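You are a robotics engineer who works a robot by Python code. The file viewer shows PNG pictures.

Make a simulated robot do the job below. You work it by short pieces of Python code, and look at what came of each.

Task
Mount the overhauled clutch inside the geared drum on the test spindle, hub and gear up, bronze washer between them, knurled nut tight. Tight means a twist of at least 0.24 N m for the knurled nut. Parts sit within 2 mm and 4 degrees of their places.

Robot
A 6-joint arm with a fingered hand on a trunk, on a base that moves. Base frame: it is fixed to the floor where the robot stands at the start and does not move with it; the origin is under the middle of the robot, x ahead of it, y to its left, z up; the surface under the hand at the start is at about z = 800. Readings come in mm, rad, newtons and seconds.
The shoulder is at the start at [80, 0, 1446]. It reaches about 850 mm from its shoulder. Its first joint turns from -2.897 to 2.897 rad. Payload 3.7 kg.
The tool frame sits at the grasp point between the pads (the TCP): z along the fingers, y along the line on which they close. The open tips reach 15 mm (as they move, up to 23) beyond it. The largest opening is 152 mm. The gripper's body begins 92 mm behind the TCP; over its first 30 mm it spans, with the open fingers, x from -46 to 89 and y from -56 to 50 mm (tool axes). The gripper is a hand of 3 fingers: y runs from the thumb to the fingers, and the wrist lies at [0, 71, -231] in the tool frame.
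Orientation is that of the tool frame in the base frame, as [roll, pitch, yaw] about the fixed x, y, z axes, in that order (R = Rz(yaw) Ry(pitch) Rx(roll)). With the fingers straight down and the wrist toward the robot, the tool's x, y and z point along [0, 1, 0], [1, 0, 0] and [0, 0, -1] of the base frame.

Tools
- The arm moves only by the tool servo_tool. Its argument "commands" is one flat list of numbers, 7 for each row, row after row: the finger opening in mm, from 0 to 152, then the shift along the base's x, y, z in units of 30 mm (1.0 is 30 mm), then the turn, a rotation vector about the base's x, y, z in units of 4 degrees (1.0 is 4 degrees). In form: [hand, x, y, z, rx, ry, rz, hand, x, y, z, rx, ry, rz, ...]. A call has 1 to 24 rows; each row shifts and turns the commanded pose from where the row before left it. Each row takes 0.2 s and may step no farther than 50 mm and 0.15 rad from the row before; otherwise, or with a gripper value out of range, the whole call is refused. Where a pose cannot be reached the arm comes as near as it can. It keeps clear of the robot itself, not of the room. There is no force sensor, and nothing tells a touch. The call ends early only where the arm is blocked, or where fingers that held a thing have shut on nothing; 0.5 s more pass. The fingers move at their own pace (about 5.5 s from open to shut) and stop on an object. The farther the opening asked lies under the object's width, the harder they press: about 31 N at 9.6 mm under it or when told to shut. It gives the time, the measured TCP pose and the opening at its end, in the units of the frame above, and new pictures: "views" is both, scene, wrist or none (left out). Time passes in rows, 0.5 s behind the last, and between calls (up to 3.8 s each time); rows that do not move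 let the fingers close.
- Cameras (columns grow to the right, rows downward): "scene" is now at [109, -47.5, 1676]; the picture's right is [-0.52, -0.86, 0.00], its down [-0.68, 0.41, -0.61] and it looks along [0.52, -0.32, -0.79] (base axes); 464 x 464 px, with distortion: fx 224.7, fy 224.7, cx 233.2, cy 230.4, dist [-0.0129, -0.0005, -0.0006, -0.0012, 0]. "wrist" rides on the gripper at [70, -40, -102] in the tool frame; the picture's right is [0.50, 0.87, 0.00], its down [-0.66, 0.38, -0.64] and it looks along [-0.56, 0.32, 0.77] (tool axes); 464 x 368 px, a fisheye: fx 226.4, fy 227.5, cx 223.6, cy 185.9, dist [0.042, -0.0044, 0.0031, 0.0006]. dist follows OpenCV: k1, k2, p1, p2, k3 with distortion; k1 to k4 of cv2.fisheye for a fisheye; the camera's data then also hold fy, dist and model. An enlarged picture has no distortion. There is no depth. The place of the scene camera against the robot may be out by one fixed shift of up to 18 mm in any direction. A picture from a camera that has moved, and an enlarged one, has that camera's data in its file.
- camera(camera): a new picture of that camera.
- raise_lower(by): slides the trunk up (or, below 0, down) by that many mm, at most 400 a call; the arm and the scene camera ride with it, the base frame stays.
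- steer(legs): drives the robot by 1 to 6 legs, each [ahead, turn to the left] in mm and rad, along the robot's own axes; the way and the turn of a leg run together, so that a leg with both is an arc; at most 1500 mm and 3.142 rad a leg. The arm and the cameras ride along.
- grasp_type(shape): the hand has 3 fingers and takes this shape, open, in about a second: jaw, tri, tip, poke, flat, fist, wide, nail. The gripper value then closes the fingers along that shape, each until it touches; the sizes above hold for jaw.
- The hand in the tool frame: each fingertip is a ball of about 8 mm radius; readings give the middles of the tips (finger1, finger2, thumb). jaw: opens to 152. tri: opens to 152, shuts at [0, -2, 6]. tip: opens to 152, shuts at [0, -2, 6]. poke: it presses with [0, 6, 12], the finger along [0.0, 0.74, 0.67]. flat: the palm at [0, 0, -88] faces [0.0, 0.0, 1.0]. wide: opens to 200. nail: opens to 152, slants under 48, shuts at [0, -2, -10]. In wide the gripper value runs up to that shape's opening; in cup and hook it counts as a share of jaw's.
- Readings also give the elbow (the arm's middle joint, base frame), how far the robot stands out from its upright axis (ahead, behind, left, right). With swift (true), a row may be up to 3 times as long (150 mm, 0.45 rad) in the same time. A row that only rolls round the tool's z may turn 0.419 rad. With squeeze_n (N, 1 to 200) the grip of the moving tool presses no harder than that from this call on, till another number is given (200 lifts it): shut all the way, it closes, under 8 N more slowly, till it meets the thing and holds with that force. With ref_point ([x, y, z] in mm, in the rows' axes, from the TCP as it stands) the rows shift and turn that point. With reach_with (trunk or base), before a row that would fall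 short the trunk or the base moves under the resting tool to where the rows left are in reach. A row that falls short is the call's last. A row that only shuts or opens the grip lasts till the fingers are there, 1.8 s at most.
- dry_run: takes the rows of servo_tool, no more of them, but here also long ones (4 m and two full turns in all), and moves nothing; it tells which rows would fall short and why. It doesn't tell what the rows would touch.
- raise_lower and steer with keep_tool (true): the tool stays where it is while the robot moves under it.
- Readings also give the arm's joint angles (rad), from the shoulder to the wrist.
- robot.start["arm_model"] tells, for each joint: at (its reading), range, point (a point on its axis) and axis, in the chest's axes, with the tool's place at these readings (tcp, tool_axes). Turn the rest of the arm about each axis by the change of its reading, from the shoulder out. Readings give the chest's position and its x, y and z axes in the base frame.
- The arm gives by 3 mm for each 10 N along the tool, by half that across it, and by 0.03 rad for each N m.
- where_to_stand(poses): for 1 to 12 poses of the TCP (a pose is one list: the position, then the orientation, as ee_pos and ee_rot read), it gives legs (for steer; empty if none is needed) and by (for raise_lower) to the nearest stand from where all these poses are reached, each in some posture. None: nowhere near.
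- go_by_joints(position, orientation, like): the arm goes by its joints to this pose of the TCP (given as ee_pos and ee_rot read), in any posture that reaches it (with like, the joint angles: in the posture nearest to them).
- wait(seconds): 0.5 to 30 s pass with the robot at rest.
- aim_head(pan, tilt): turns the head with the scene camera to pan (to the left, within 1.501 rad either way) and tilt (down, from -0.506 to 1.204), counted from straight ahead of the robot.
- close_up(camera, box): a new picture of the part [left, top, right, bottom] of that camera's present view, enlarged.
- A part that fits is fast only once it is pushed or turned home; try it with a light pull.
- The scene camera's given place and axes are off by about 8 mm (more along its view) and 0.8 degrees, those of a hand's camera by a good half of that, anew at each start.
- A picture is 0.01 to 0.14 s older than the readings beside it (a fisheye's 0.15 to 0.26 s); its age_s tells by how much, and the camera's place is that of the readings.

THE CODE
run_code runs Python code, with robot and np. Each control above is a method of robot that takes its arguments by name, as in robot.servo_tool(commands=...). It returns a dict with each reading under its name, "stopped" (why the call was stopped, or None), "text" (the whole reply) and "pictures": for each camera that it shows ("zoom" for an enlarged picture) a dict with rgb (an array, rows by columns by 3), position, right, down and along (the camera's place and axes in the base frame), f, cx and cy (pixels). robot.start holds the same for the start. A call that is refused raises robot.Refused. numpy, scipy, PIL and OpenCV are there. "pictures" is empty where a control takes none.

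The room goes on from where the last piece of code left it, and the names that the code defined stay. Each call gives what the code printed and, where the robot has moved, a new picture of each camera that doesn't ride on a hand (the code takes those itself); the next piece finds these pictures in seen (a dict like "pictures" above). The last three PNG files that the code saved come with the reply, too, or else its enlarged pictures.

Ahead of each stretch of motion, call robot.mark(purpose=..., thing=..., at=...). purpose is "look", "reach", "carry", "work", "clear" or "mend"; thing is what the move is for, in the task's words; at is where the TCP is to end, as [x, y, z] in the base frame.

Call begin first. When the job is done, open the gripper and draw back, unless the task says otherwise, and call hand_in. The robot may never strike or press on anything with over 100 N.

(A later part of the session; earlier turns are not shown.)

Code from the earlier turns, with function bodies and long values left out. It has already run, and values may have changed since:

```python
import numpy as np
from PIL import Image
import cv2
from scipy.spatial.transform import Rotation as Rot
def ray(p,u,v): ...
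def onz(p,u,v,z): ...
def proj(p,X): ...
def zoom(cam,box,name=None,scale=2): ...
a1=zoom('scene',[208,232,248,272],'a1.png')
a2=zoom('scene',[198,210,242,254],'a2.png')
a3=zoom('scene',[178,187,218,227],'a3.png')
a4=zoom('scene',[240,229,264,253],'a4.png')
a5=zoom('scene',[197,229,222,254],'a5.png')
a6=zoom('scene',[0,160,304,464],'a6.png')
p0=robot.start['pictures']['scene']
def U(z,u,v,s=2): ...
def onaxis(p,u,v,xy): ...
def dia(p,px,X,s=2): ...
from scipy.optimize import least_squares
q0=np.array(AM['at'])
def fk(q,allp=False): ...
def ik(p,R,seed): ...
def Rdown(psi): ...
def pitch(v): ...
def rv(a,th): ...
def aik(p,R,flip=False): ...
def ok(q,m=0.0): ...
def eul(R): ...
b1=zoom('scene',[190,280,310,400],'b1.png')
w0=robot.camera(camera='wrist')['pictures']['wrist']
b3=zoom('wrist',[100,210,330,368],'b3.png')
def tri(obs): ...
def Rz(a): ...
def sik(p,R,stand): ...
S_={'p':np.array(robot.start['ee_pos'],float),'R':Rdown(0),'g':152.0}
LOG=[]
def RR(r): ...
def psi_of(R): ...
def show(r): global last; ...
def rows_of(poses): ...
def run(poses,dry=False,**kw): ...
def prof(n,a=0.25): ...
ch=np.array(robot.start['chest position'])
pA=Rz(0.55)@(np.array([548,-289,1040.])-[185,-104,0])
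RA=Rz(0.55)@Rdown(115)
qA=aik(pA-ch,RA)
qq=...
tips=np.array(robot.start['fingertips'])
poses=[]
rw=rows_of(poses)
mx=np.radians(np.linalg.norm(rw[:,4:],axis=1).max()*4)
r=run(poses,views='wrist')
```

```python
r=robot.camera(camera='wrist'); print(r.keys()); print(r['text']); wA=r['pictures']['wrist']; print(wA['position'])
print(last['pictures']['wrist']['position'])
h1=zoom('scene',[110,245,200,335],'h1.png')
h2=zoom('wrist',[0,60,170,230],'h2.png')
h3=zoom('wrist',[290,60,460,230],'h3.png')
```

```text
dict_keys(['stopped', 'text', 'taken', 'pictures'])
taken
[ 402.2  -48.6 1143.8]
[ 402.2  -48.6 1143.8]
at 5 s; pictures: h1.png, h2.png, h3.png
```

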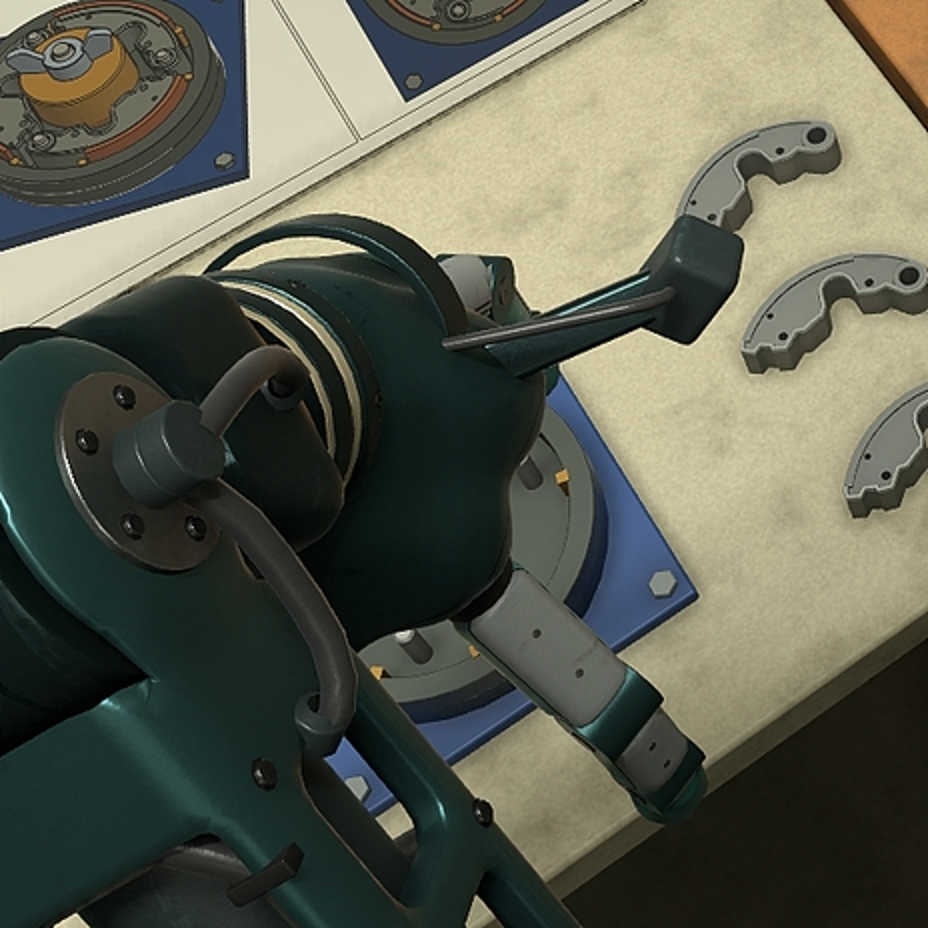

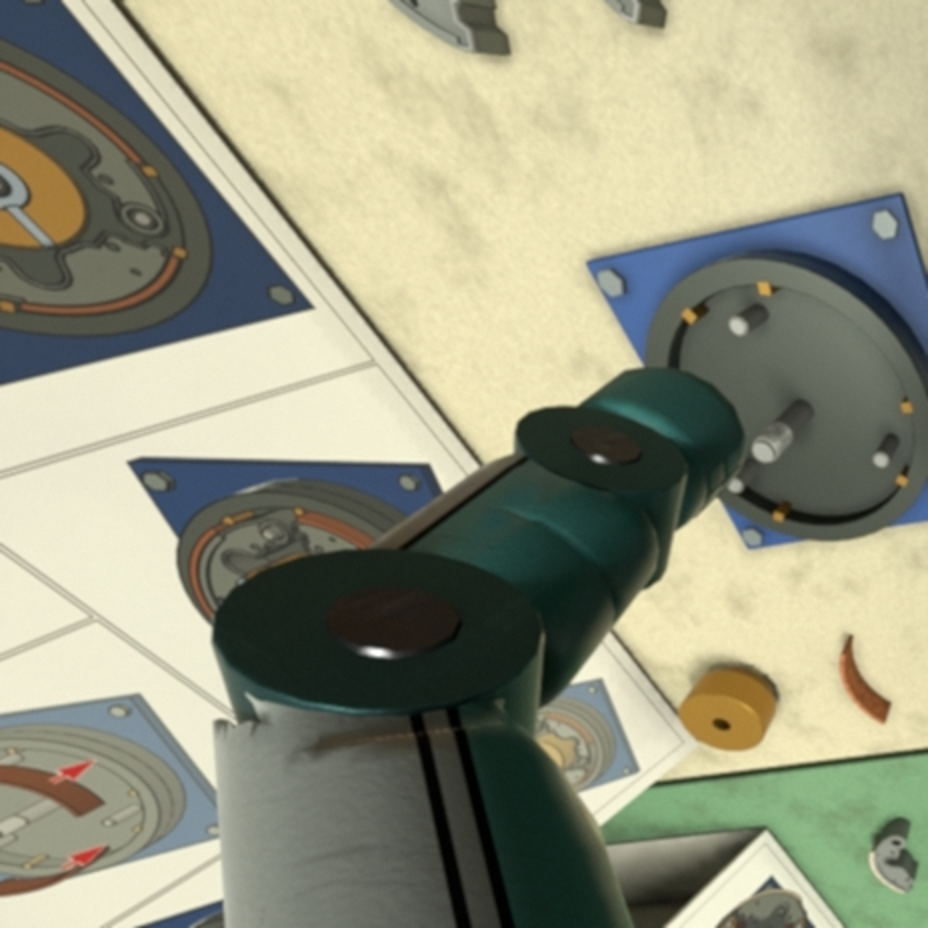

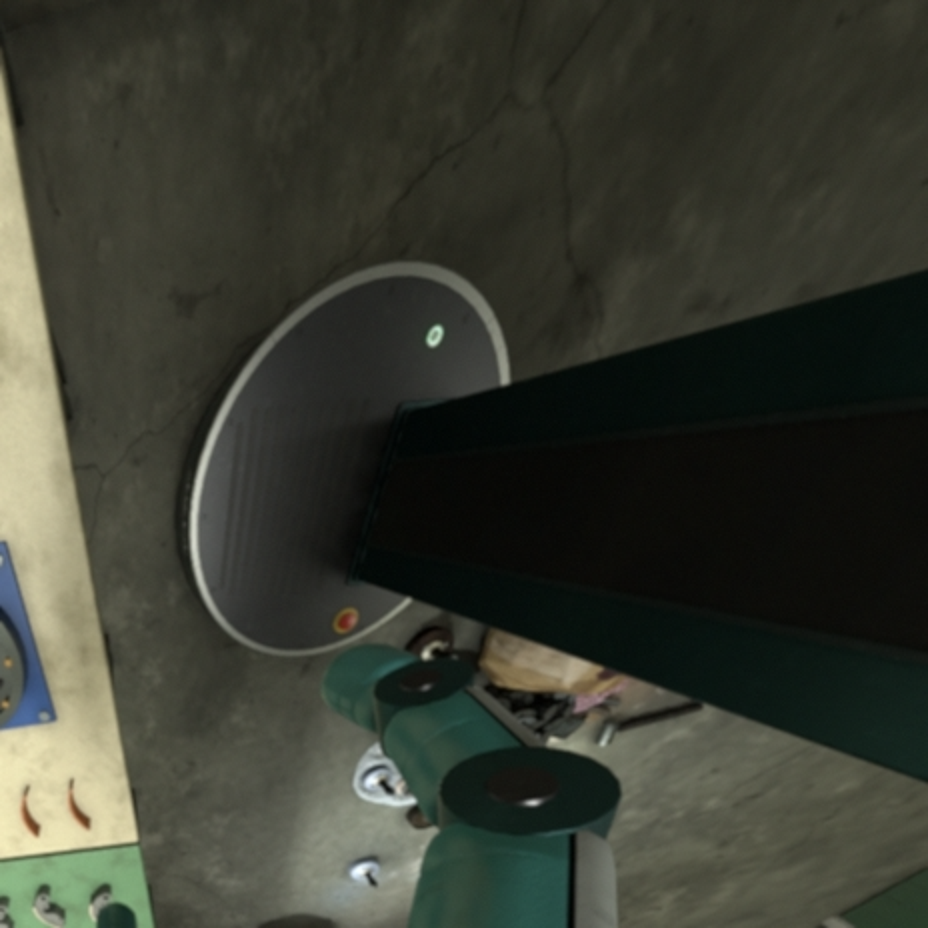

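```python
rA=last
r=robot.steer(legs=[[30,-0.55],[183,0]])
show(r); print(r['text'])
w1=robot.camera(camera='wrist')['pictures']['wrist']; r1=r
Image.fromarray(w1['rgb']).resize((928,736),Image.BICUBIC).save('w.png')
```

```text
t 8.7 pos [ 548.  -287.9 1041.1] psi 115.07 z-axis(deg) [-0.11  0.24] gap 130.2 stopped None
   q [-0.26  0.1   0.    2.26 -0.52 -1.82 -2.57] chest [ 186.3 -102.8 1445. ] tips [[64.6, 36.0, 7.2], [-64.2, 37.1, 7.1], [0.0, -74.9, 5.1]]
clock: 8.7
ee_pos: [548.0, -287.9, 1041.1]
ee_rot: [3.137, 0.0, -2.704]
finger_gap: 130.2
shape: jaw
fingertips: [[64.6, 36.0, 7.2], [-64.2, 37.1, 7.1], [0.0, -74.9, 5.1]]
joint angles: [-0.257, 0.101, 0.0, 2.264, -0.517, -1.82, -2.569]
elbow: [318.2, -162.3, 1107.0]
trunk travel left (down, up): [-806.0, 34.0]
robot x, y, heading: [182.7, -99.9, -0.547]
stands out: [487.0, 268.0, 304.0, 304.0]
chest position: [186.3, -102.8, 1445.0]
chest axes: [[0.8543, -0.5197, -0.0019], [0.5197, 0.8543, 0.0], [0.0016, -0.001, 1.0]]
head pan, tilt: [-0.543, 0.913]
at 9 s; pictures: scene, w.png
```

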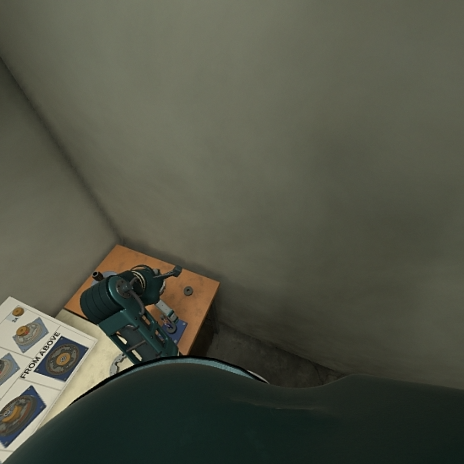

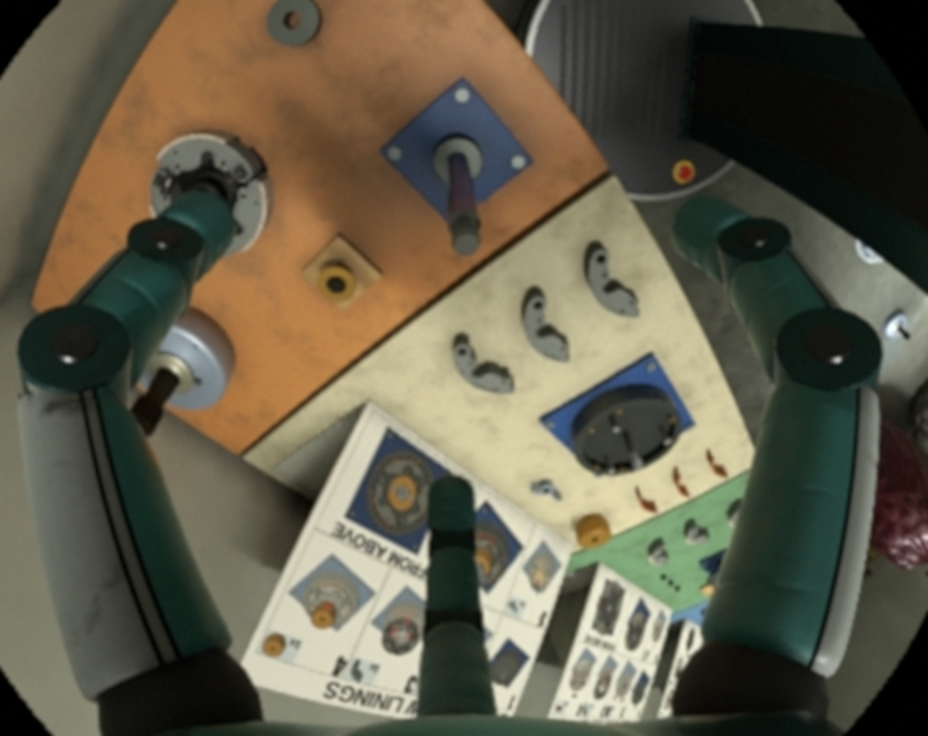

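```python
from scipy import ndimage as ndi
from PIL import ImageDraw
def zat(cam,full,X,half):
    X=np.array(X,float)
    P=proj(full,[X+[half*np.cos(a),half*np.sin(a),0] for a in np.arange(12)*np.pi/6])
    H,W=full['rgb'].shape[:2]
    l,t=np.maximum(P.min(0),0); r_,b=np.minimum(P.max(0),[W,H])
    return zoom(cam,[l,t,r_,b])
def lin(p,X):
    X=X-p['position']; d=X@p['along']; return p['cx']+p['f']*(X@p['right'])/d,p['cy']+p['f']*(X@p['down'])/d
def ortho(p,X,half,n=460):
    # picture right = base -y, picture up = base +x
    s=(np.arange(n)+0.5)/n*2*half-half; uu,vv=np.meshgrid(s,s)
    P=np.stack([X[0]-vv,X[1]-uu,np.full_like(uu,X[2])],-1); u,v=lin(p,P)
    return cv2.remap(p['rgb'],u.astype('f4'),v.astype('f4'),cv2.INTER_CUBIC)
def fitc(p,X,r,win=1.5,it=3,sign=0,arc=None,ch=None):
    X=np.array(X,float); im=ndi.gaussian_filter(p['rgb'].astype(float),(1,1,0))
    an=np.radians(np.arange(0,360,3.) if arc is None else np.array(arc,float))
    for k in range(it):
        rr=np.linspace(r-win,r+win,61)
        P=X+np.stack([np.outer(np.cos(an),rr),np.outer(np.sin(an),rr),np.zeros((len(an),61))],-1); u,v=lin(p,P)
        s=np.stack([ndi.map_coordinates(im[...,c],[v,u],order=1,mode='nearest') for c in range(3)],-1)
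        g=ndi.gaussian_filter1d(s,2,axis=1,order=1)
        if ch is not None: m=g@np.array(ch,float)
        else: m=np.linalg.norm(g,axis=2) if sign==0 else sign*g.sum(2)
        re=rr[m.argmax(1)]; E=X[:2]+np.stack([re*np.cos(an),re*np.sin(an)],1)
        o=least_squares(lambda x:np.linalg.norm(E-x[:2],axis=1)-x[2],[X[0],X[1],r],loss='cauchy',f_scale=0.12)
        X[:2]=o.x[:2]; r=o.x[2]; win=max(win*0.6,0.7)
    return X,r,np.mean(abs(o.fun)<0.25)
def tile(p,X,half,circles=(),n=460,gam=1):
    im=Image.fromarray((255*(ortho(p,X,half,n)/255.)**gam).astype('u1')); d=ImageDraw.Draw(im); k=n/2/half
    d.line([n/2-5,n/2,n/2+5,n/2],fill='yellow'); d.line([n/2,n/2-5,n/2,n/2+5],fill='yellow')
    for c,r in circles:
        for a in np.arange(0,6.28,0.1):
            Q=np.array(c,float)+[r*np.cos(a),r*np.sin(a),0]; o=p['position']; Q=o+(Q-o)*(X[2]-o[2])/(Q[2]-o[2])
            u=n/2-0.5-(Q[1]-X[1])*k; v=n/2-0.5-(Q[0]-X[0])*k; d.ellipse([u-.6,v-.6,u+.9,v+.9],fill='red')
    return im
def sheet(ims,name,cols=2):
    w,h=ims[0].size; S=Image.new('RGB',(w*cols,h*((len(ims)+cols-1)//cols)))
    for i,im in enumerate(ims): S.paste(im,(w*(i%cols),h*(i//cols)))
    S.save(name)
V={}
def grab(name,items,r=None):
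    r=r or last
    full=robot.camera(camera='wrist')['pictures']['wrist']
    V[name]={'r':{k:v for k,v in r.items() if k!='pictures'},'full':full,'z':{},'obs':{}}
    for n,X,h in items:
        try: V[name]['z'][n]=zat('wrist',full,X,h)
        except Exception as e: print(n,e)
    return V[name]
g={'top':onz(w1,233,121,968),'plate':onz(w1,228.5,77,810),'washer':onz(w1,168,142,824.5),'nut':onz(w1,146,10,814.5),'clutch':onz(w1,104,98,823)}
print(g)
hs=dict(top=14,plate=55,washer=38,nut=26,clutch=62)
v=grab('A',[(n,g[n],hs[n]) for n in g])
sheet([tile(v['z'][n],g[n],hs[n]) for n in g],'t.png',3)
v['z']['sp']=zoom('wrist',[180,35,280,135],'sp.png')
```

```text
{'top': array([ 540.22, -283.9 ,  968.  ]), 'plate': array([ 540.14, -284.77,  810.  ]), 'washer': array([ 677.11, -259.19,  824.5 ]), 'nut': array([ 571.41, -431.72,  814.5 ]), 'clutch': array([ 706.99, -381.22,  823.  ])}
at 9 s; pictures: t.png, sp.png
```

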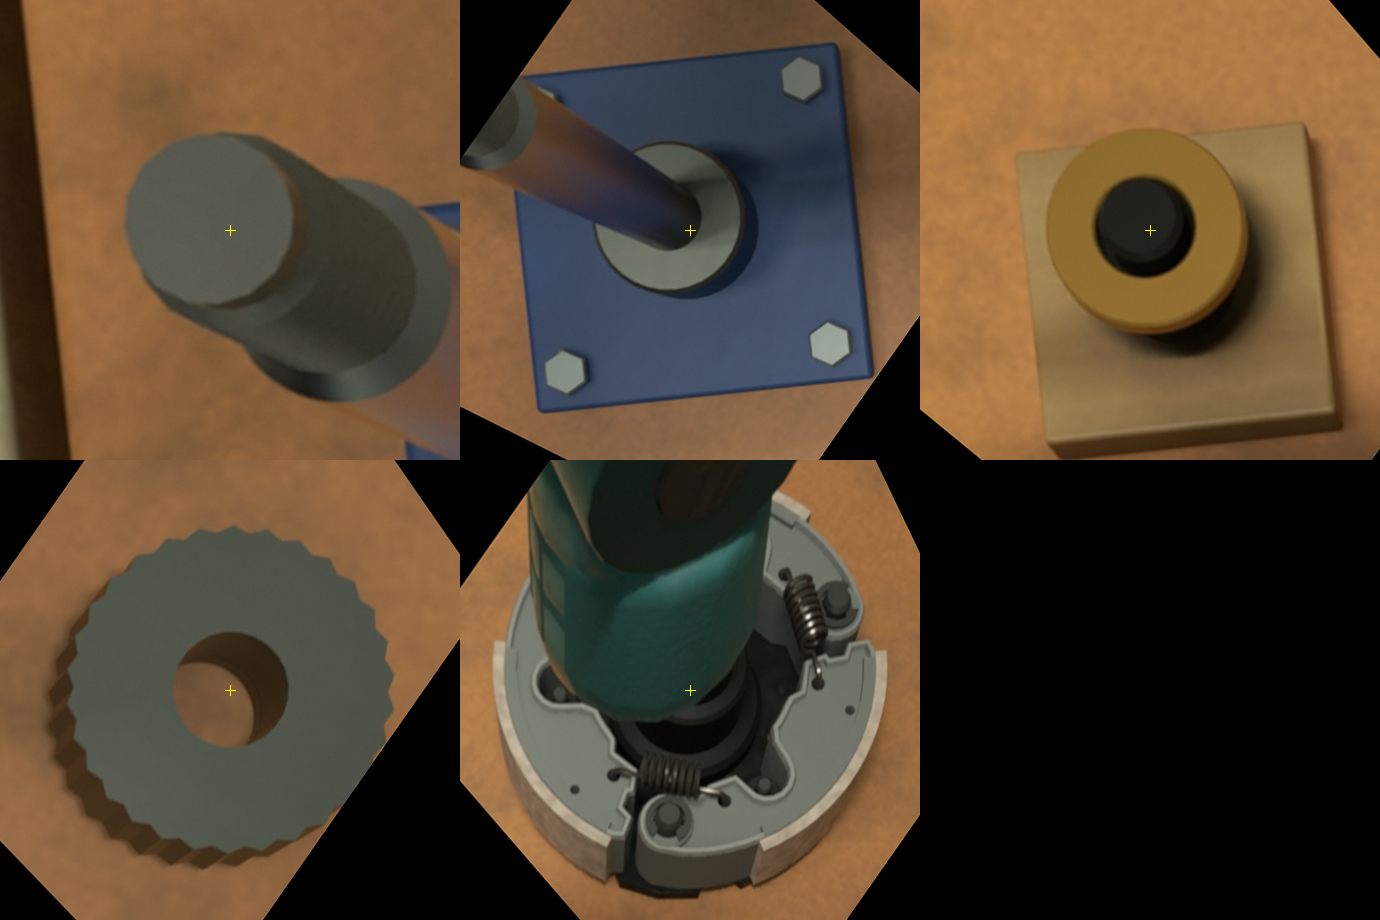

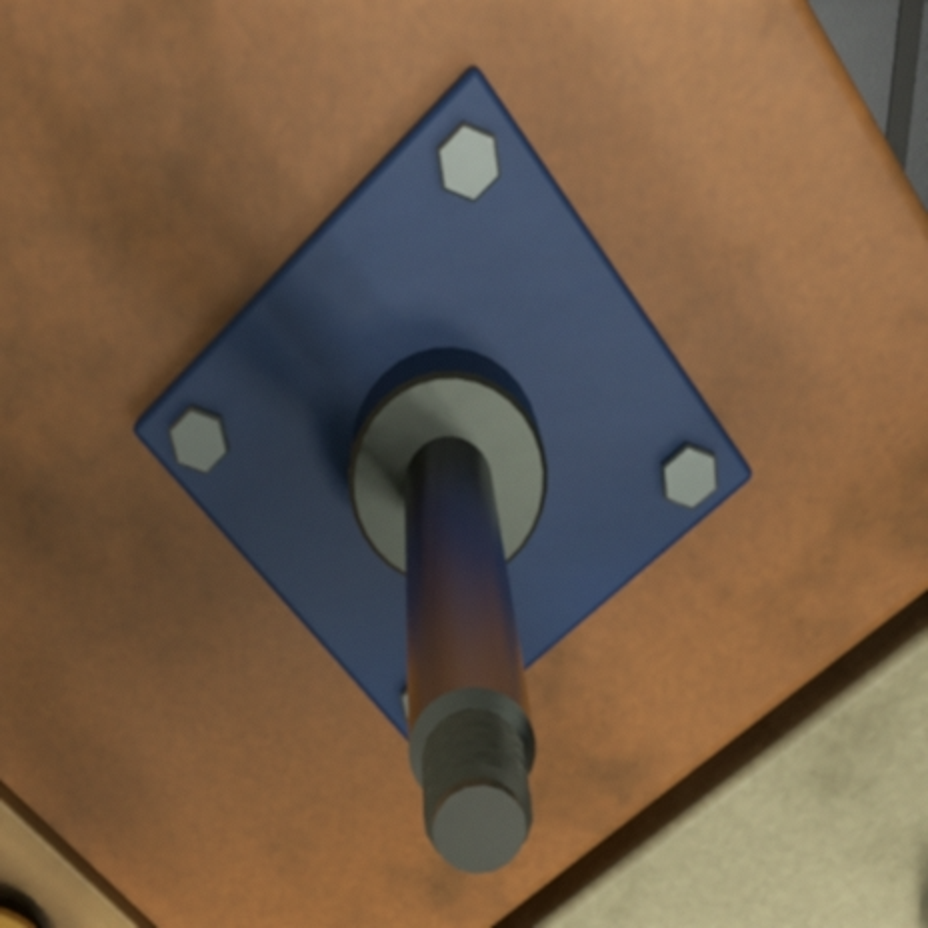

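```python
def tp(X,half,u,v,n=460):
    u%=n; v%=n; k=2*half/n; return np.array([X[0]-(v+0.5-n/2)*k,X[1]-(u+0.5-n/2)*k,X[2]])
def CM(p): return np.stack([p['right'],p['down'],p['along']],1)
def rec(v,n,X,rad=None):
    p=v['full']; d=CM(p).T@(np.array(X)-p['position']); v['obs'][n]=d/np.linalg.norm(d)
    if rad is not None: v.setdefault('rad',{})[n]=rad/(p['position'][2]-X[2])
v=V['A']
X,r_,f=fitc(v['z']['top'],tp(g['top'],14,210,220),5.1,0.6); print(X,r_,f); rec(v,'top',X,r_)
for n,q in dict(b1=(801,78),b2=(830,343),b3=(566,372)).items():
    X,r_,f=fitc(v['z']['plate'],tp(g['plate'],55,*q),4.8,1.0,sign=-1); print(n,X,r_,f,tp(g['plate'],55,*q)); rec(v,n,tp(g['plate'],55,*q))
X,r_,f=fitc(v['z']['plate'],[540.5,-284.5,825.5],16.8,1.5,sign=-1); print('collar',X,r_,f); rec(v,'collar',X,r_)
X,r_,f=fitc(v['z']['washer'],tp(g['washer'],38,1144,227),8.3,1,sign=1); print('washer',X,r_,f); rec(v,'washer',X,r_)
print(fitc(v['z']['washer'],X,16.2,0.6))
X,r_,f=fitc(v['z']['nut'],g['nut'],6.5,1); print('nut',X,r_,f); rec(v,'nut',X,r_)
rec(v,'h1',tp(g['clutch'],62,849.5,709.5)); rec(v,'h2',tp(g['clutch'],62,574.5,789.5))
for rr_,pp in [(robot.start,w0),(rA,wA),(r1,w1)]:
    R=RR(rr_); print(R.T@(pp['position']-rr_['ee_pos']),(R.T@CM(pp)).round(4).tolist())
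for q in [(495,643),(606,847),(765,847),(886,651),(809,513)]:
    X=tp(g['clutch'],62,*q)-g['clutch']; print(np.degrees(np.arctan2(X[1],X[0])),np.linalg.norm(X))
```

```text
[ 540.88 -282.63  968.  ] 5.138100301767728 0.8583333333333333
b1 [ 576.35 -311.4   810.  ] 4.5783230248471405 0.7666666666666667 [ 576.37 -311.43  810.  ]
b2 [ 512.94 -318.19  810.  ] 4.547557010563676 0.7333333333333333 [ 513.   -318.37  810.  ]
b3 [ 506.16 -254.83  810.  ] 4.5802407552904905 0.775 [ 506.07 -255.24  810.  ]
collar [ 541.32 -282.87  825.5 ] 16.495751819362564 0.8333333333333334
washer [ 677.57 -258.29  824.5 ] 8.369713940655922 1.0
(array([ 677.57, -258.36,  824.5 ]), np.float64(16.40650119466329), np.float64(0.6916666666666667))
nut [ 571.45 -431.81  814.5 ] 6.507156850646288 1.0
[  69.11  -40.62 -102.96] [[0.5008, -0.6628, -0.5567], [0.8655, 0.3855, 0.3198], [0.0026, -0.642, 0.7667]]
[  69.44  -38.77 -102.76] [[0.5011, -0.6627, -0.5563], [0.8654, 0.3842, 0.3217], [0.0005, -0.6426, 0.766]]
[  68.77  -38.67 -102.98] [[0.4994, -0.6624, -0.5583], [0.8664, 0.3832, 0.3202], [0.0019, -0.6436, 0.7653]]
76.5544137467202 53.90798889349002
152.06931061208778 48.05411135529876
-154.38856771467735 47.08255750457943
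-78.91453564107987 53.976690691410646
-34.1001149004061 57.457558923998256
at 9 s; pictures: none, as the robot has not moved
```

```python
st=(186,-103,-0.547)
for n,p,psi in [('clutch',(708,-381,825),70),('clutch',(708,-381,825),75),('clutchup',(708,-381,950),70),('clutchup',(708,-381,930),70),('sp',(541,-283,1005),115),('sp',(541,-283,1005),125),('drum',(873,-297,905),125)]:
    zs=[zc for zc in range(1100,1481,5) if ok(sik(p,Rdown(psi),st+(zc,)),0.03)]
    print(n,psi,(zs[0],zs[-1]) if zs else None)
S_['p']=np.array([546.5,-287.,1040.5]); S_['R']=Rdown(115.1)
def bez(P,n,R1=None,g=None,a=0.25,rs=(0,1)):
    P=np.array([S_['p']]+[np.array(x,float) for x in P]); t=np.linspace(0,1,400)[:,None]
    from math import comb
    m=len(P)-1; C=sum(comb(m,i)*t**i*(1-t)**(m-i)*P[i] for i in range(m+1))
    L=np.r_[0,np.cumsum(np.linalg.norm(np.diff(C,axis=0),axis=1))]+1e-9*t[:,0]; L/=L[-1]
    R1=S_['R'] if R1 is None else R1; w=Rot.from_matrix(R1@S_['R'].T).as_rotvec()
    return [(np.array([np.interp(s,L,C[:,k]) for k in range(3)]),Rot.from_rotvec(w*np.clip((s-rs[0])/(rs[1]-rs[0]),0,1)).as_matrix()@S_['R'],S_['g'] if g is None else g) for s in prof(n,a)]
poses=bez([(690,-372,1040),(708,-381,950)],10,Rdown(71))
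for p,R,_ in poses: print(p,np.hypot(p[0]-541,p[1]+283).round(),sik(p,R,st+(1445,)))
run(poses,dry=True)
```

```text
clutch 70 (1175, 1385)
clutch 75 (1155, 1395)
clutchup 70 (1300, 1480)
clutchup 70 (1280, 1480)
sp 115 (1370, 1480)
sp 125 (1360, 1480)
drum 125 (1100, 1290)
[ 551.66 -290.05 1040.45] 13.0 [-0.25  0.11  0.    2.25 -0.53 -1.82 -2.56]
[ 567.12 -299.21 1039.93] 31.0 [-0.25  0.16  0.    2.18 -0.56 -1.83 -2.51]
[ 591.56 -313.64 1037.76] 59.0 [-0.24  0.24  0.    2.05 -0.6  -1.82 -2.43]
[ 617.07 -328.67 1033.19] 89.0 [-0.23  0.32  0.    1.9  -0.63 -1.81 -2.33]
[ 642.02 -343.31 1025.47] 118.0 [-0.22  0.4   0.    1.74 -0.66 -1.79 -2.21]
[ 665.66 -357.09 1013.36] 145.0 [-0.22  0.48  0.    1.55 -0.68 -1.75 -2.08]
[ 686.36 -369.02  995.42] 169.0 [-0.21  0.56  0.    1.35 -0.69 -1.71 -1.92]
[ 700.92 -377.22  972.52] 186.0 [-0.21  0.63  0.    1.13 -0.7  -1.66 -1.76]
[ 706.68 -380.33  955.81] 192.0 [-0.21  0.67  0.    0.99 -0.7  -1.62 -1.65]
[ 708. -381.  950.] 194.0 [-0.21  0.68  0.    0.94 -0.7  -1.6  -1.61]
rows 10 max step 29.95568943882028 0.10262536001726662
every row is in reach
fingertips at the last pose, as now bent (base frame): [[661.0, -324.0, 943.0], [782.0, -366.0, 944.0], [685.0, -450.0, 944.0]]
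at 9 s; pictures: scene
```

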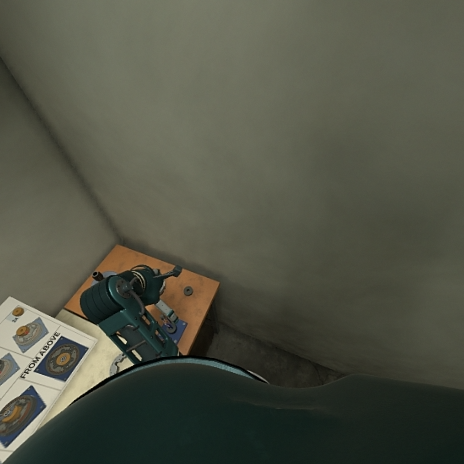

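```python
robot.mark(purpose='reach',thing='clutch',at=[708,-381,824])
r=run(poses)
G=dict(top=np.array([540.9,-282.6,968]),plate=np.array([541.2,-283.3,810]),washer=np.array([677.6,-258.3,824.5]),nut=np.array([571.5,-431.8,814.5]),clutch=np.array([708,-381,823.]),drum=np.array([873,-297,918.]))
hs['drum']=28
v=grab('B',[(n,G[n],hs[n]) for n in G])
sheet([tile(v['z'][n],G[n],hs[n]) for n in v['z']],'t.png',3); print(list(v['z']))
Image.fromarray(v['full']['rgb']).resize((928,736),Image.BICUBIC).save('w.png')
```

```text
t 11.1 pos [ 710.8 -380.6  949.1] psi 71.00 z-axis(deg) [0.03 0.09] gap 130.2 stopped None
   q [-0.2   0.71  0.    0.89 -0.7  -1.58 -1.59] chest [ 182.1 -102.1 1445.4] tips [[64.6, 36.0, 7.2], [-64.2, 37.1, 7.1], [0.0, -74.9, 5.1]]
top 486.0328994848211 is not a number from 0 to 464
nut -14.77428435084829 is not a number from 0 to 368
['plate', 'washer', 'clutch', 'drum']
at 11 s; pictures: scene, t.png, w.png
```

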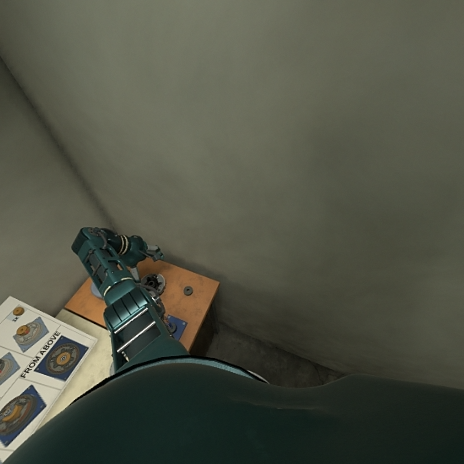

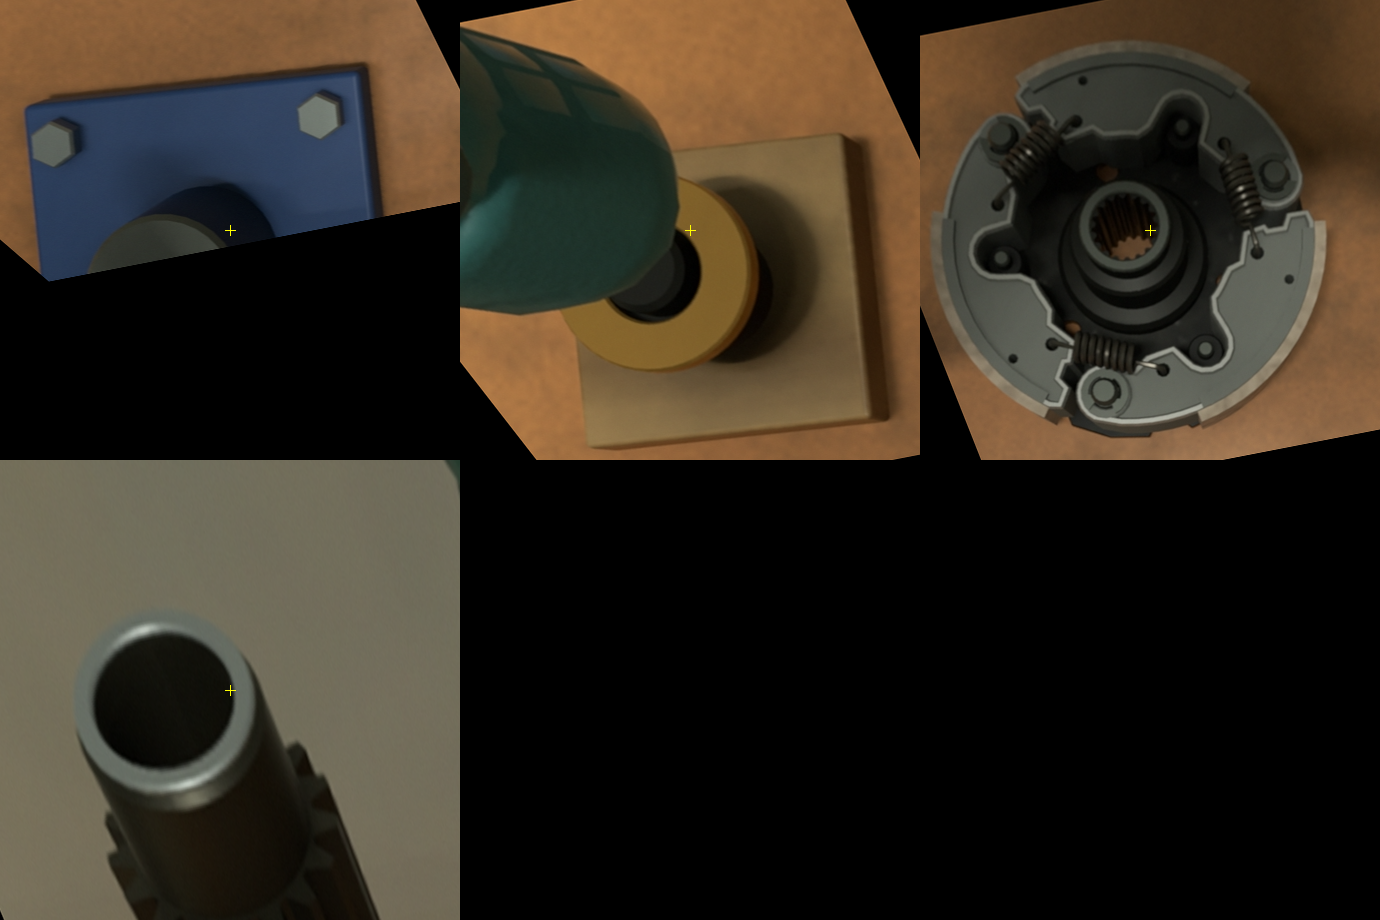

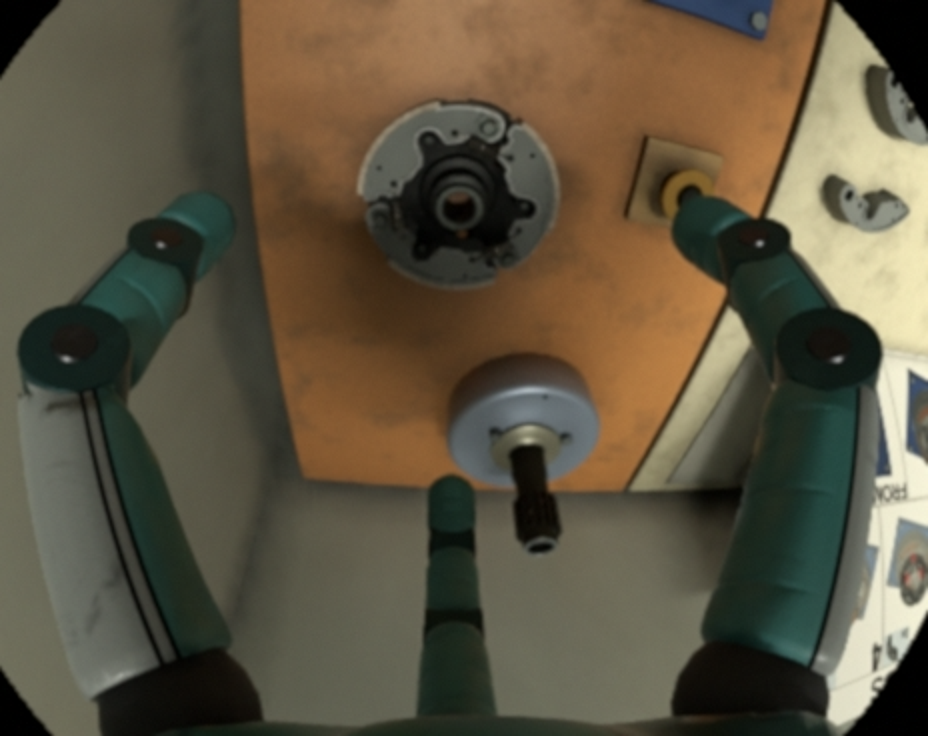

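```python
v=V['B']
rec(v,'b1',tp(G['plate'],55,318.5,116.5)); rec(v,'b4',tp(G['plate'],55,52,145))
X,r_,f=fitc(v['z']['washer'],tp(G['washer'],38,651,272),8.3,1,sign=1,arc=np.arange(135,320,3)); print('washer',X,r_,f); rec(v,'washer',X,r_)
rec(v,'h1',tp(G['clutch'],62,1288.5,279)); rec(v,'h2',tp(G['clutch'],62,1012.5,358.3)); rec(v,'h3',tp(G['clutch'],62,1082.5,80))
def atz(p,X,z): o=p['position']; return o+(np.array(X)-o)*(z-o[2])/(X[2]-o[2])
X,r_,f=fitc(v['z']['clutch'],atz(v['full'],tp(G['clutch'],62,1123,226),834),11.3,1,sign=-1); print('hub',X,r_,f); rec(v,'hub',X,r_)
X,r_,f=fitc(v['z']['drum'],tp(G['drum'],28,164,700),8.4,1,sign=1); print('drum',X,r_,f); rec(v,'drum',X,r_)
rec(v,'s1',tp(G['washer'],38,840,133)); rec(v,'s2',tp(G['washer'],38,869,416)); rec(v,'s3',tp(G['washer'],38,586,446))
rec(V['A'],'s1',tp(g['washer'],38,1304,122)); rec(V['A'],'s2',tp(g['washer'],38,1335,413)); rec(V['A'],'s3',tp(g['washer'],38,1046,445))
TC=np.array([69.5,-40.1,-102.5]); al=np.array([-np.sin(np.radians(40))*np.cos(np.pi/6),np.sin(np.radians(40))*0.5,np.cos(np.radians(40))]); ri=np.array([0.5,np.cos(np.pi/6),0]); RC=np.stack([ri,np.cross(al,ri),al],1)
def withpose(p,t,R):
    q=dict(p); q['position']=np.array(t); q['right'],q['down'],q['along']=R.T; return q
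def look(p,X,half,up=(0,0,-1),n=460):
    d=X-p['position']; d/=np.linalg.norm(d); ex=np.cross(d,up); ex/=np.linalg.norm(ex); ey=np.cross(d,ex)
    s=(np.arange(n)+0.5)/n*2*half-half; uu,vv=np.meshgrid(s,s)
    u,w=lin(p,X+uu[...,None]*ex+vv[...,None]*ey)
    return cv2.remap(p['rgb'],u.astype('f4'),w.astype('f4'),cv2.INTER_CUBIC),ex,ey
def tipz(v):
    ft=withpose(v['full'],TC,RC); v['tz']=[]
    for T in v['r']['fingertips']:
        u,w=proj(ft,T)[0]; v['tz'].append(zoom('wrist',[u-42,w-42,u+42,w+42]))
def tipshow(v,t,R,name='f.png'):
    ims=[]
    for z,T in zip(v['tz'],v['r']['fingertips']):
        a,ex,ey=look(withpose(z,t,R),np.array(T,float),20); im=Image.fromarray((255*(a/255.)**0.6).astype('u1')); d=ImageDraw.Draw(im); k=460/40
        d.ellipse([230-8*k,230-8*k,230+8*k,230+8*k],outline='red'); ims.append(im)
    sheet(ims,name,3)
tipz(v); tipshow(v,TC,RC)
```

```text
washer [ 670.66 -251.56  824.5 ] 8.589349064083999 1.0
hub [ 705.36 -375.12  834.  ] 11.432134066683904 1.0
drum [ 871.64 -288.92  918.  ] 8.439887508313467 0.9166666666666666
at 11 s; pictures: f.png
```

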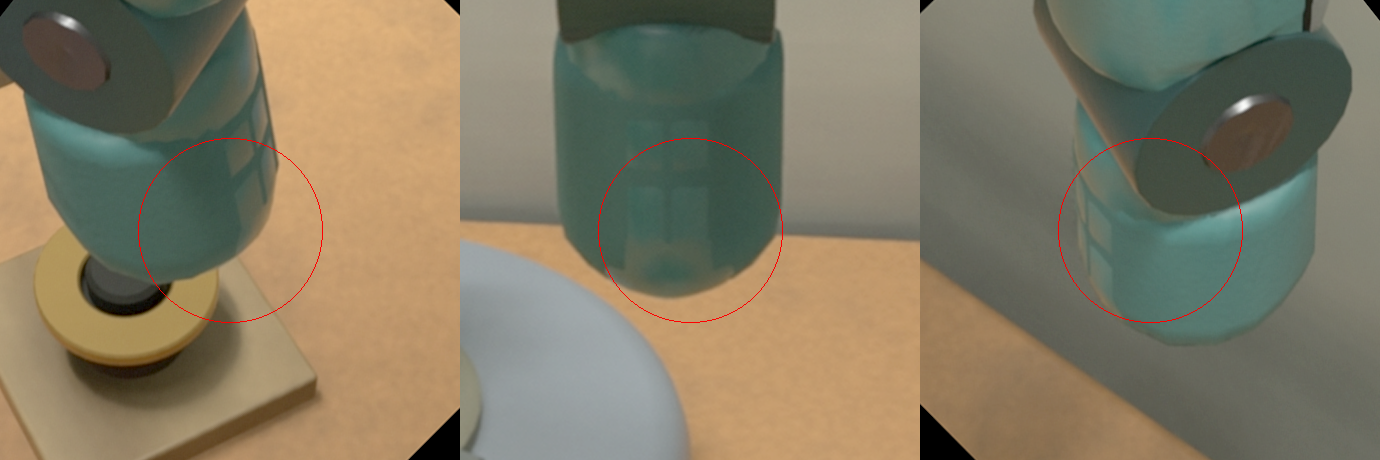

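```python
def crop(p,u,v,h,n=230):
    s=(np.arange(n)+0.5)/n*2*h-h; uu,vv=np.meshgrid(s+u,s+v)
    im=Image.fromarray(cv2.remap(p['rgb'],uu.astype('f4'),vv.astype('f4'),cv2.INTER_CUBIC)); d=ImageDraw.Draw(im); c=n/2-0.5
    d.line([c-6,c,c+6,c],fill='red'); d.line([c,c-6,c,c+6],fill='red'); return im
picks=[(w0,'n1',168,114,10),(w0,'n2',275,154,10),(w0,'n3',338,55,10),(w0,'pin',261,101,10),(w0,'p1',225,47,10),(w0,'p2',233,132,10),
(h2,'n1',*U(0,884,224),14),(h2,'n2',*U(0,611,283),14),(h2,'n3',*U(0,752,537),14),(h2,'pin',*U(0,763,451),14),(h2,'p1',*U(0,882,459),14),(h2,'p2',*U(0,738,326),14),
(b3,'b3',*U(0,197,239),12),(b3,'b4',*U(0,315,265),12),(b3,'b2',*U(0,183,295),12),(b3,'b1',*U(0,290,317),12),(b3,'drum',*U(0,713,587),14),(b3,'hub',*U(0,434,432),14),
(b3,'k1',*U(0,207,122),10),(b3,'k2',*U(0,355,159),10),(b3,'k3',*U(0,511,208),10),(w1,'k1',*U(0,594,249),8),(w1,'k2',*U(0,531,294),8),(w1,'k3',*U(0,461,341),8),
(b1,'k1',*U(0,136,23),10),(h1,'k2',*U(0,910,274),10),(h1,'k3',*U(0,817,134),10),(h1,'n1',*U(0,663,583),14),(w1,'n1',*U(0,650,362),8),(w1,'n2',*U(0,552,425),8)]
sheet([crop(p,u,v,h) for p,n,u,v,h in picks],'c.png',6)
```

```text
at 11 s; pictures: c.png
```

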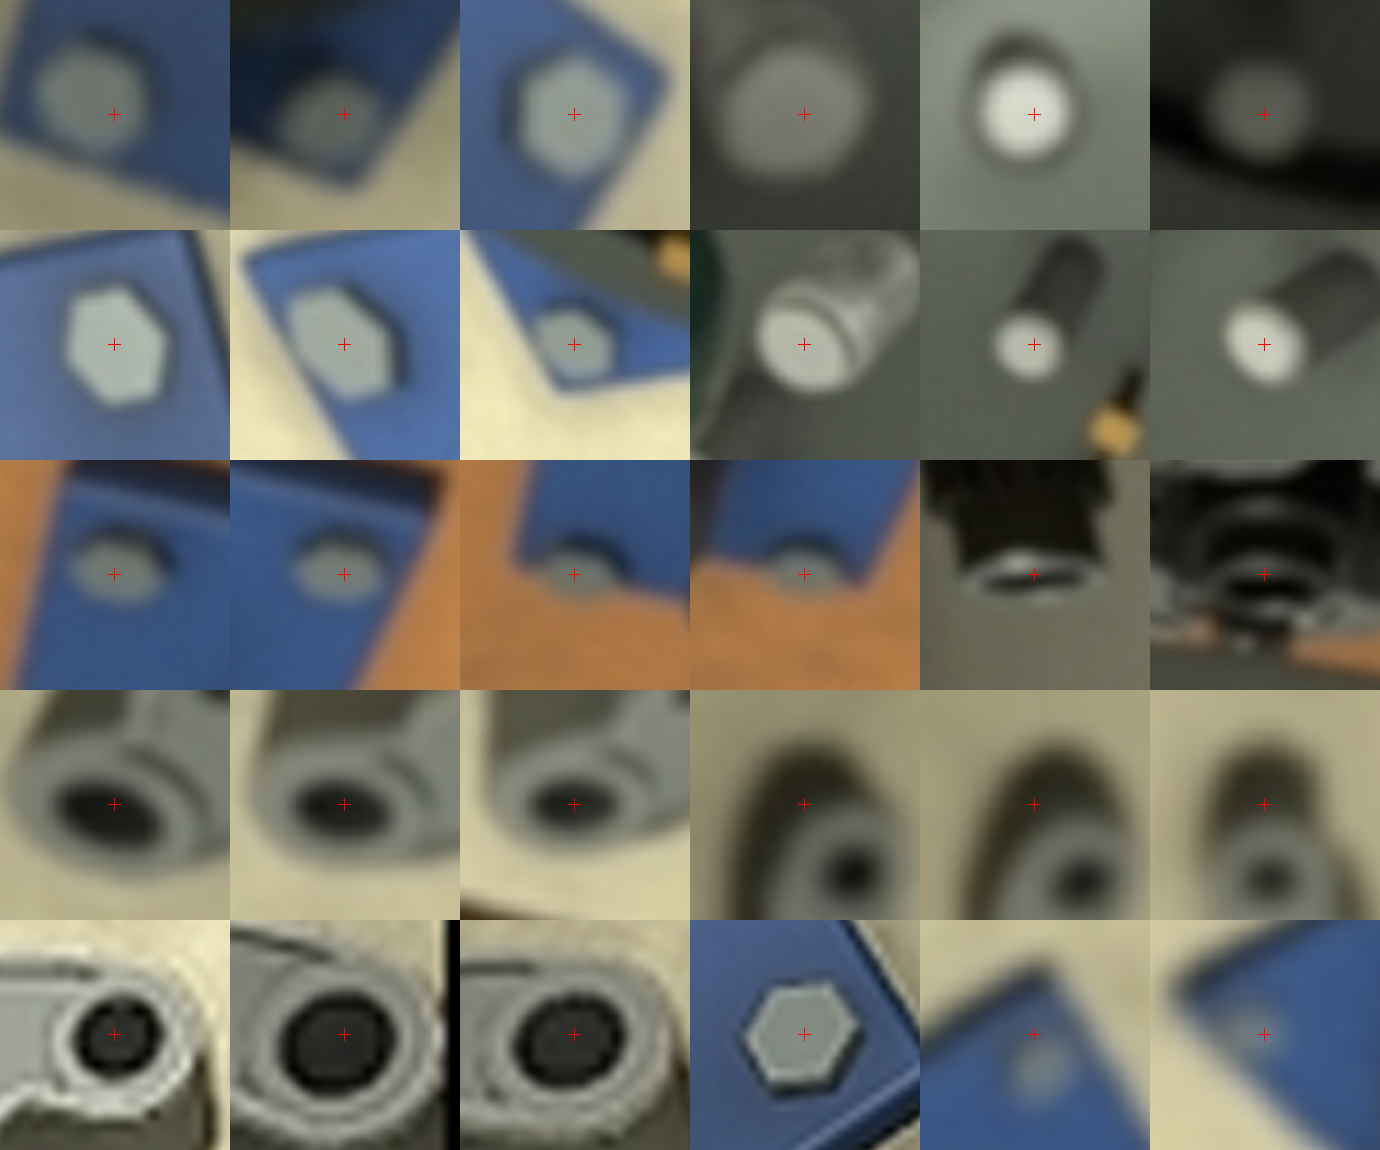

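```python
fine=[(90,101),(329,121),(574,117),(790,124),(1025,111),(1259,111),
(117,346),(341,344),(574,344),(801,350),(1029,347),(1263,343),
(115,573),(338,572),(578,574),(803,573),(1031,581),(1264,590),
(108,812),(341,809),(574,804),(854,873),(1084,882),(1269,876),
(118,1036),(338,1043),(571,1040),(802,1034),(1041,1067),(1250,1030)]
V['0']={'r':{k:x for k,x in robot.start.items() if k!='pictures'},'full':w0,'obs':{}}
V['00']={'r':{k:x for k,x in rA.items() if k!='pictures'},'full':wA,'obs':{}}
V['S0']={'full':p0,'obs':{},'scene':True}
def recpx(v,n,p,u,w): rec(v,n,p['position']+100*ray(p,u,w)+(v['full']['position']-p['position']))
for (p,n,u,w,h),(fu,fv) in zip(picks,fine):
    u+=(fu%230-114.5)/230*2*h; w+=(fv%230-114.5)/230*2*h
    key='0' if p is w0 or p is b3 else '00' if p is h2 else 'A' if p is w1 else 'S0'
    recpx(V[key],n,p,u,w)
s=V['S0']
for p,n,q in [(a1,'b4',(241,626)),(a1,'b3',(439,863)),(a1,'b2',(708,681)),(a5,'s2',(682,489)),(a5,'s3',(411,653)),(a5,'s1',(499,280)),(a2,'h1',(811,252)),(a2,'h2',(583,442)),(a2,'h3',(492,196))]:
    recpx(s,n,p,*U(p,*q))
for p,n,q,z_,r0,sg in [(a1,'top',(463,175),968,4.9,0),(a1,'collar',(473,613),825.5,16.5,-1),(a5,'washer',(445,395),824.5,8.3,1),(a2,'hub',(628,268),834,11.4,-1),(a3,'drum',(406,206),918,8.3,1),(a4,'nut',(475,451),814.5,6.5,0)]:
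    X,r_,f=fitc(p,onz(p,*U(p,*q),z_),r0,0.8,sign=sg); print(n,X,r_,f); rec(s,n,X,r_)
V['A']['sig']=(2.5,0.004)
def pose0(v):
    p=v['full']
    if v.get('scene'): return np.array(p['position']),Rot.from_matrix(CM(p)).as_matrix()
    Ra=RR(v['r']); Rb=CM(p)@RC.T; R=Rot.from_matrix([Ra,Rb]).mean().as_matrix()
    return (np.array(v['r']['ee_pos'])+p['position']-Rb@TC)/2,R
EXTRA=[]
def BA(keys,verbose=True):
    names=sorted({n for k in keys for n in V[k]['obs'] if sum(n in V[j]['obs'] for j in keys)>1})
    P0={k:pose0(V[k]) for k in keys}
    def init(n):
        A=np.zeros((3,3)); b=np.zeros(3)
        for k in keys:
            if n in V[k]['obs']:
                d=CM(V[k]['full'])@V[k]['obs'][n]; M=np.eye(3)-np.outer(d,d); A+=M; b+=M@V[k]['full']['position']
        return np.linalg.solve(A,b)
    nk=len(keys); x0=np.r_[np.zeros(9+6*nk),np.concatenate([init(n) for n in names])]
    def unpack(x):
        t=TC+x[:3]; R=Rot.from_rotvec(x[3:6]/1000).as_matrix()@RC; cams={}; tools={}
        for i,k in enumerate(keys):
            e=x[9+6*i:15+6*i]; p,Rt=P0[k]; p=p+e[:3]; Rt=Rot.from_rotvec(e[3:]/1000).as_matrix()@Rt
            if k in ('0','00'): Q=Rz(x[8]/1000); p=Q@p+[x[6],x[7],0]; Rt=Q@Rt
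            tools[k]=(p,Rt); cams[k]=(p,Rt) if V[k].get('scene') else (p+Rt@t,Rt@R)
        return t,R,cams,tools,dict(zip(names,x[9+6*nk:].reshape(-1,3)))
    def res(x,lab=None):
        t,R,cams,tools,X=unpack(x); o=[x[:3]/4,x[3:6]/7,x[6:8]/4,[x[8]/5]]
        for i,k in enumerate(keys):
            e=x[9+6*i:15+6*i]; sg=V[k].get('sig',(15,0.014) if V[k].get('scene') else (0.7,0.0015)); o+=[e[:3]/sg[0],e[3:]/1000/sg[1]]
            for n,d in V[k]['obs'].items():
                if n in X:
                    m=cams[k][1].T@(X[n]-cams[k][0]); e=(m/np.linalg.norm(m)-d)/(0.0004 if V[k].get('scene') else 0.002 if n[0] in 'nkps' and n!='nut' else 0.001); o.append(e)
                    if lab is not None: lab.append((round(np.linalg.norm(e),1),k,n))
        for grp in (['b1','b2','b3','b4'],['s1','s2','s3'],['h1','h2','h3'],['k1','k2','k3'],['n1','n2','n3'],['p1','p2']):
            zz=np.array([X[n][2] for n in grp if n in X])
            if len(zz): o.append((zz-zz.mean())/0.1)
        o+=[(X['top']-X['collar'])[:2]/0.1,(X['top']-sum(X['b%d'%i] for i in (1,2,3,4))/4)[:2]/0.1]
        for f in EXTRA: o.append(f(t,R,tools,X))
        return np.concatenate(o)
    o=least_squares(res,x0,loss='soft_l1',f_scale=2)
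    sd=np.sqrt(np.diag(np.linalg.inv(o.jac.T@o.jac))); out=unpack(o.x)
    if verbose:
        print('cost',o.cost,'handeye',o.x[:6],'sd',sd[:6],'odo',o.x[6:9])
        for i,k in enumerate(keys): print(k,o.x[9+6*i:15+6*i])
        for i,n in enumerate(names): print(n,out[4][n],sd[9+6*nk+3*i:12+6*nk+3*i])
        lab=[]; res(o.x,lab); print(sorted(lab)[::-1][:8])
    return out
tc,Rc,cams,tools,XP=BA(['0','00','A','B','S0'])
```

```text
top [ 549.89 -289.2   968.  ] 5.075375422395467 1.0
collar [ 549.92 -288.55  825.5 ] 16.68445554049247 0.5333333333333333
washer [ 686.52 -263.18  824.5 ] 8.383248499310207 0.95
hub [ 720.4  -384.94  834.  ] 11.531026157365945 0.8333333333333334
drum [ 885.23 -302.04  918.  ] 8.532955509613958 0.9583333333333334
nut [ 581.32 -436.7   814.5 ] 6.4490264162566 0.95
cost 8.351697525748609 handeye [-4.8   0.7  -0.81 -4.41 -2.99 -3.82] sd [0.94 0.91 3.93 2.41 2.05 4.96] odo [ 1.08  2.09 -1.03]
0 [ 0.01 -0.03 -0.1   0.37  0.18 -0.16]
00 [ 0.02  0.09 -0.12  0.17  0.2  -0.03]
A [-1.22  0.33 -0.41  0.12  0.78  0.3 ]
B [ 0.05 -0.1   0.28 -0.13 -0.48  0.33]
S0 [  3.11   6.09 -12.48  -4.86   0.84   0.28]
b1 [ 576.79 -308.15  818.82] [1.25 1.25 4.35]
b2 [ 515.1  -315.18  818.81] [1.47 1.39 4.35]
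b3 [ 508.14 -253.62  818.82] [1.63 1.62 4.35]
b4 [ 569.89 -246.5   818.82] [1.43 1.52 4.35]
collar [ 542.48 -280.81  833.55] [1.42 1.41 4.38]
drum [ 867.79 -292.8   925.38] [1.9  1.54 4.2 ]
h1 [ 699.53 -417.74  830.67] [1.02 0.94 4.41]
h2 [ 678.52 -345.63  830.67] [1.05 1.02 4.41]
h3 [ 751.59 -363.51  830.67] [1.24 1.04 4.41]
hub [ 709.92 -375.58  840.6 ] [1.07 0.96 4.39]
k1 [ 490.92 -153.82  826.34] [1.99 2.15 4.34]
k2 [ 554.65 -143.97  826.34] [1.82 2.09 4.34]
k3 [ 633.87 -139.1   826.33] [1.71 2.04 4.34]
n1 [491.38 -11.05 817.69] [2.49 2.94 4.42]
n2 [613.02   2.62 817.68] [2.34 2.94 4.42]
n3 [599.8  124.6  817.69] [2.91 3.68 4.42]
nut [ 572.2  -425.05  824.63] [1.3  1.25 4.67]
p1 [508.14  73.64 848.75] [2.8  3.4  4.51]
p2 [550.35  15.83 848.75] [2.48 3.04 4.51]
pin [545.9   56.67 877.03] [2.67 3.25 4.54]
s1 [ 702.71 -277.72  814.92] [1.28 1.3  4.41]
s2 [ 653.64 -283.18  814.92] [1.22 1.28 4.41]
s3 [ 648.17 -234.4   814.93] [1.37 1.51 4.41]
top [ 542.48 -280.84  972.32] [1.42 1.41 4.12]
washer [ 675.58 -255.91  832.47] [1.28 1.39 4.37]
[(np.float64(1.2), 'A', 'collar'), (np.float64(1.0), 'A', 'k3'), (np.float64(0.8), 'A', 'k1'), (np.float64(0.7), 'S0', 'h3'), (np.float64(0.7), 'S0', 'collar'), (np.float64(0.7), 'B', 's3'), (np.float64(0.7), '0', 'n2'), (np.float64(0.6), 'S0', 's3')]
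at 11 s; pictures: none, as the robot has not moved
```

```python
tipshow(V['B'],tc,Rc,'f.png')
for k in ('A','B','S0'):
    print(k,{n:round(2*x*(cams[k][0][2]-XP[n][2]),2) for n,x in V[k]['rad'].items()})
sB=zoom('scene',[125,240,185,300],'s.png')
V['0']['tz']=[None,b3,None]
a,ex,ey=look(withpose(b3,tc,Rc),np.array(robot.start['fingertips'][1]),20); im=Image.fromarray((255*(a/255.)**0.6).astype('u1')); d=ImageDraw.Draw(im); k=460/40
d.ellipse([230-8*k,230-8*k,230+8*k,230+8*k],outline='red'); im.save('f0.png')
```

```text
A {'top': np.float64(10.04), 'collar': np.float64(32.18), 'washer': np.float64(16.33), 'nut': np.float64(12.62)}
B {'washer': np.float64(16.61), 'hub': np.float64(22.22), 'drum': np.float64(16.01)}
S0 {'top': np.float64(9.91), 'collar': np.float64(32.56), 'washer': np.float64(16.36), 'hub': np.float64(22.54), 'drum': np.float64(16.62), 'nut': np.float64(12.56)}
at 11 s; pictures: f.png, s.png, f0.png
```

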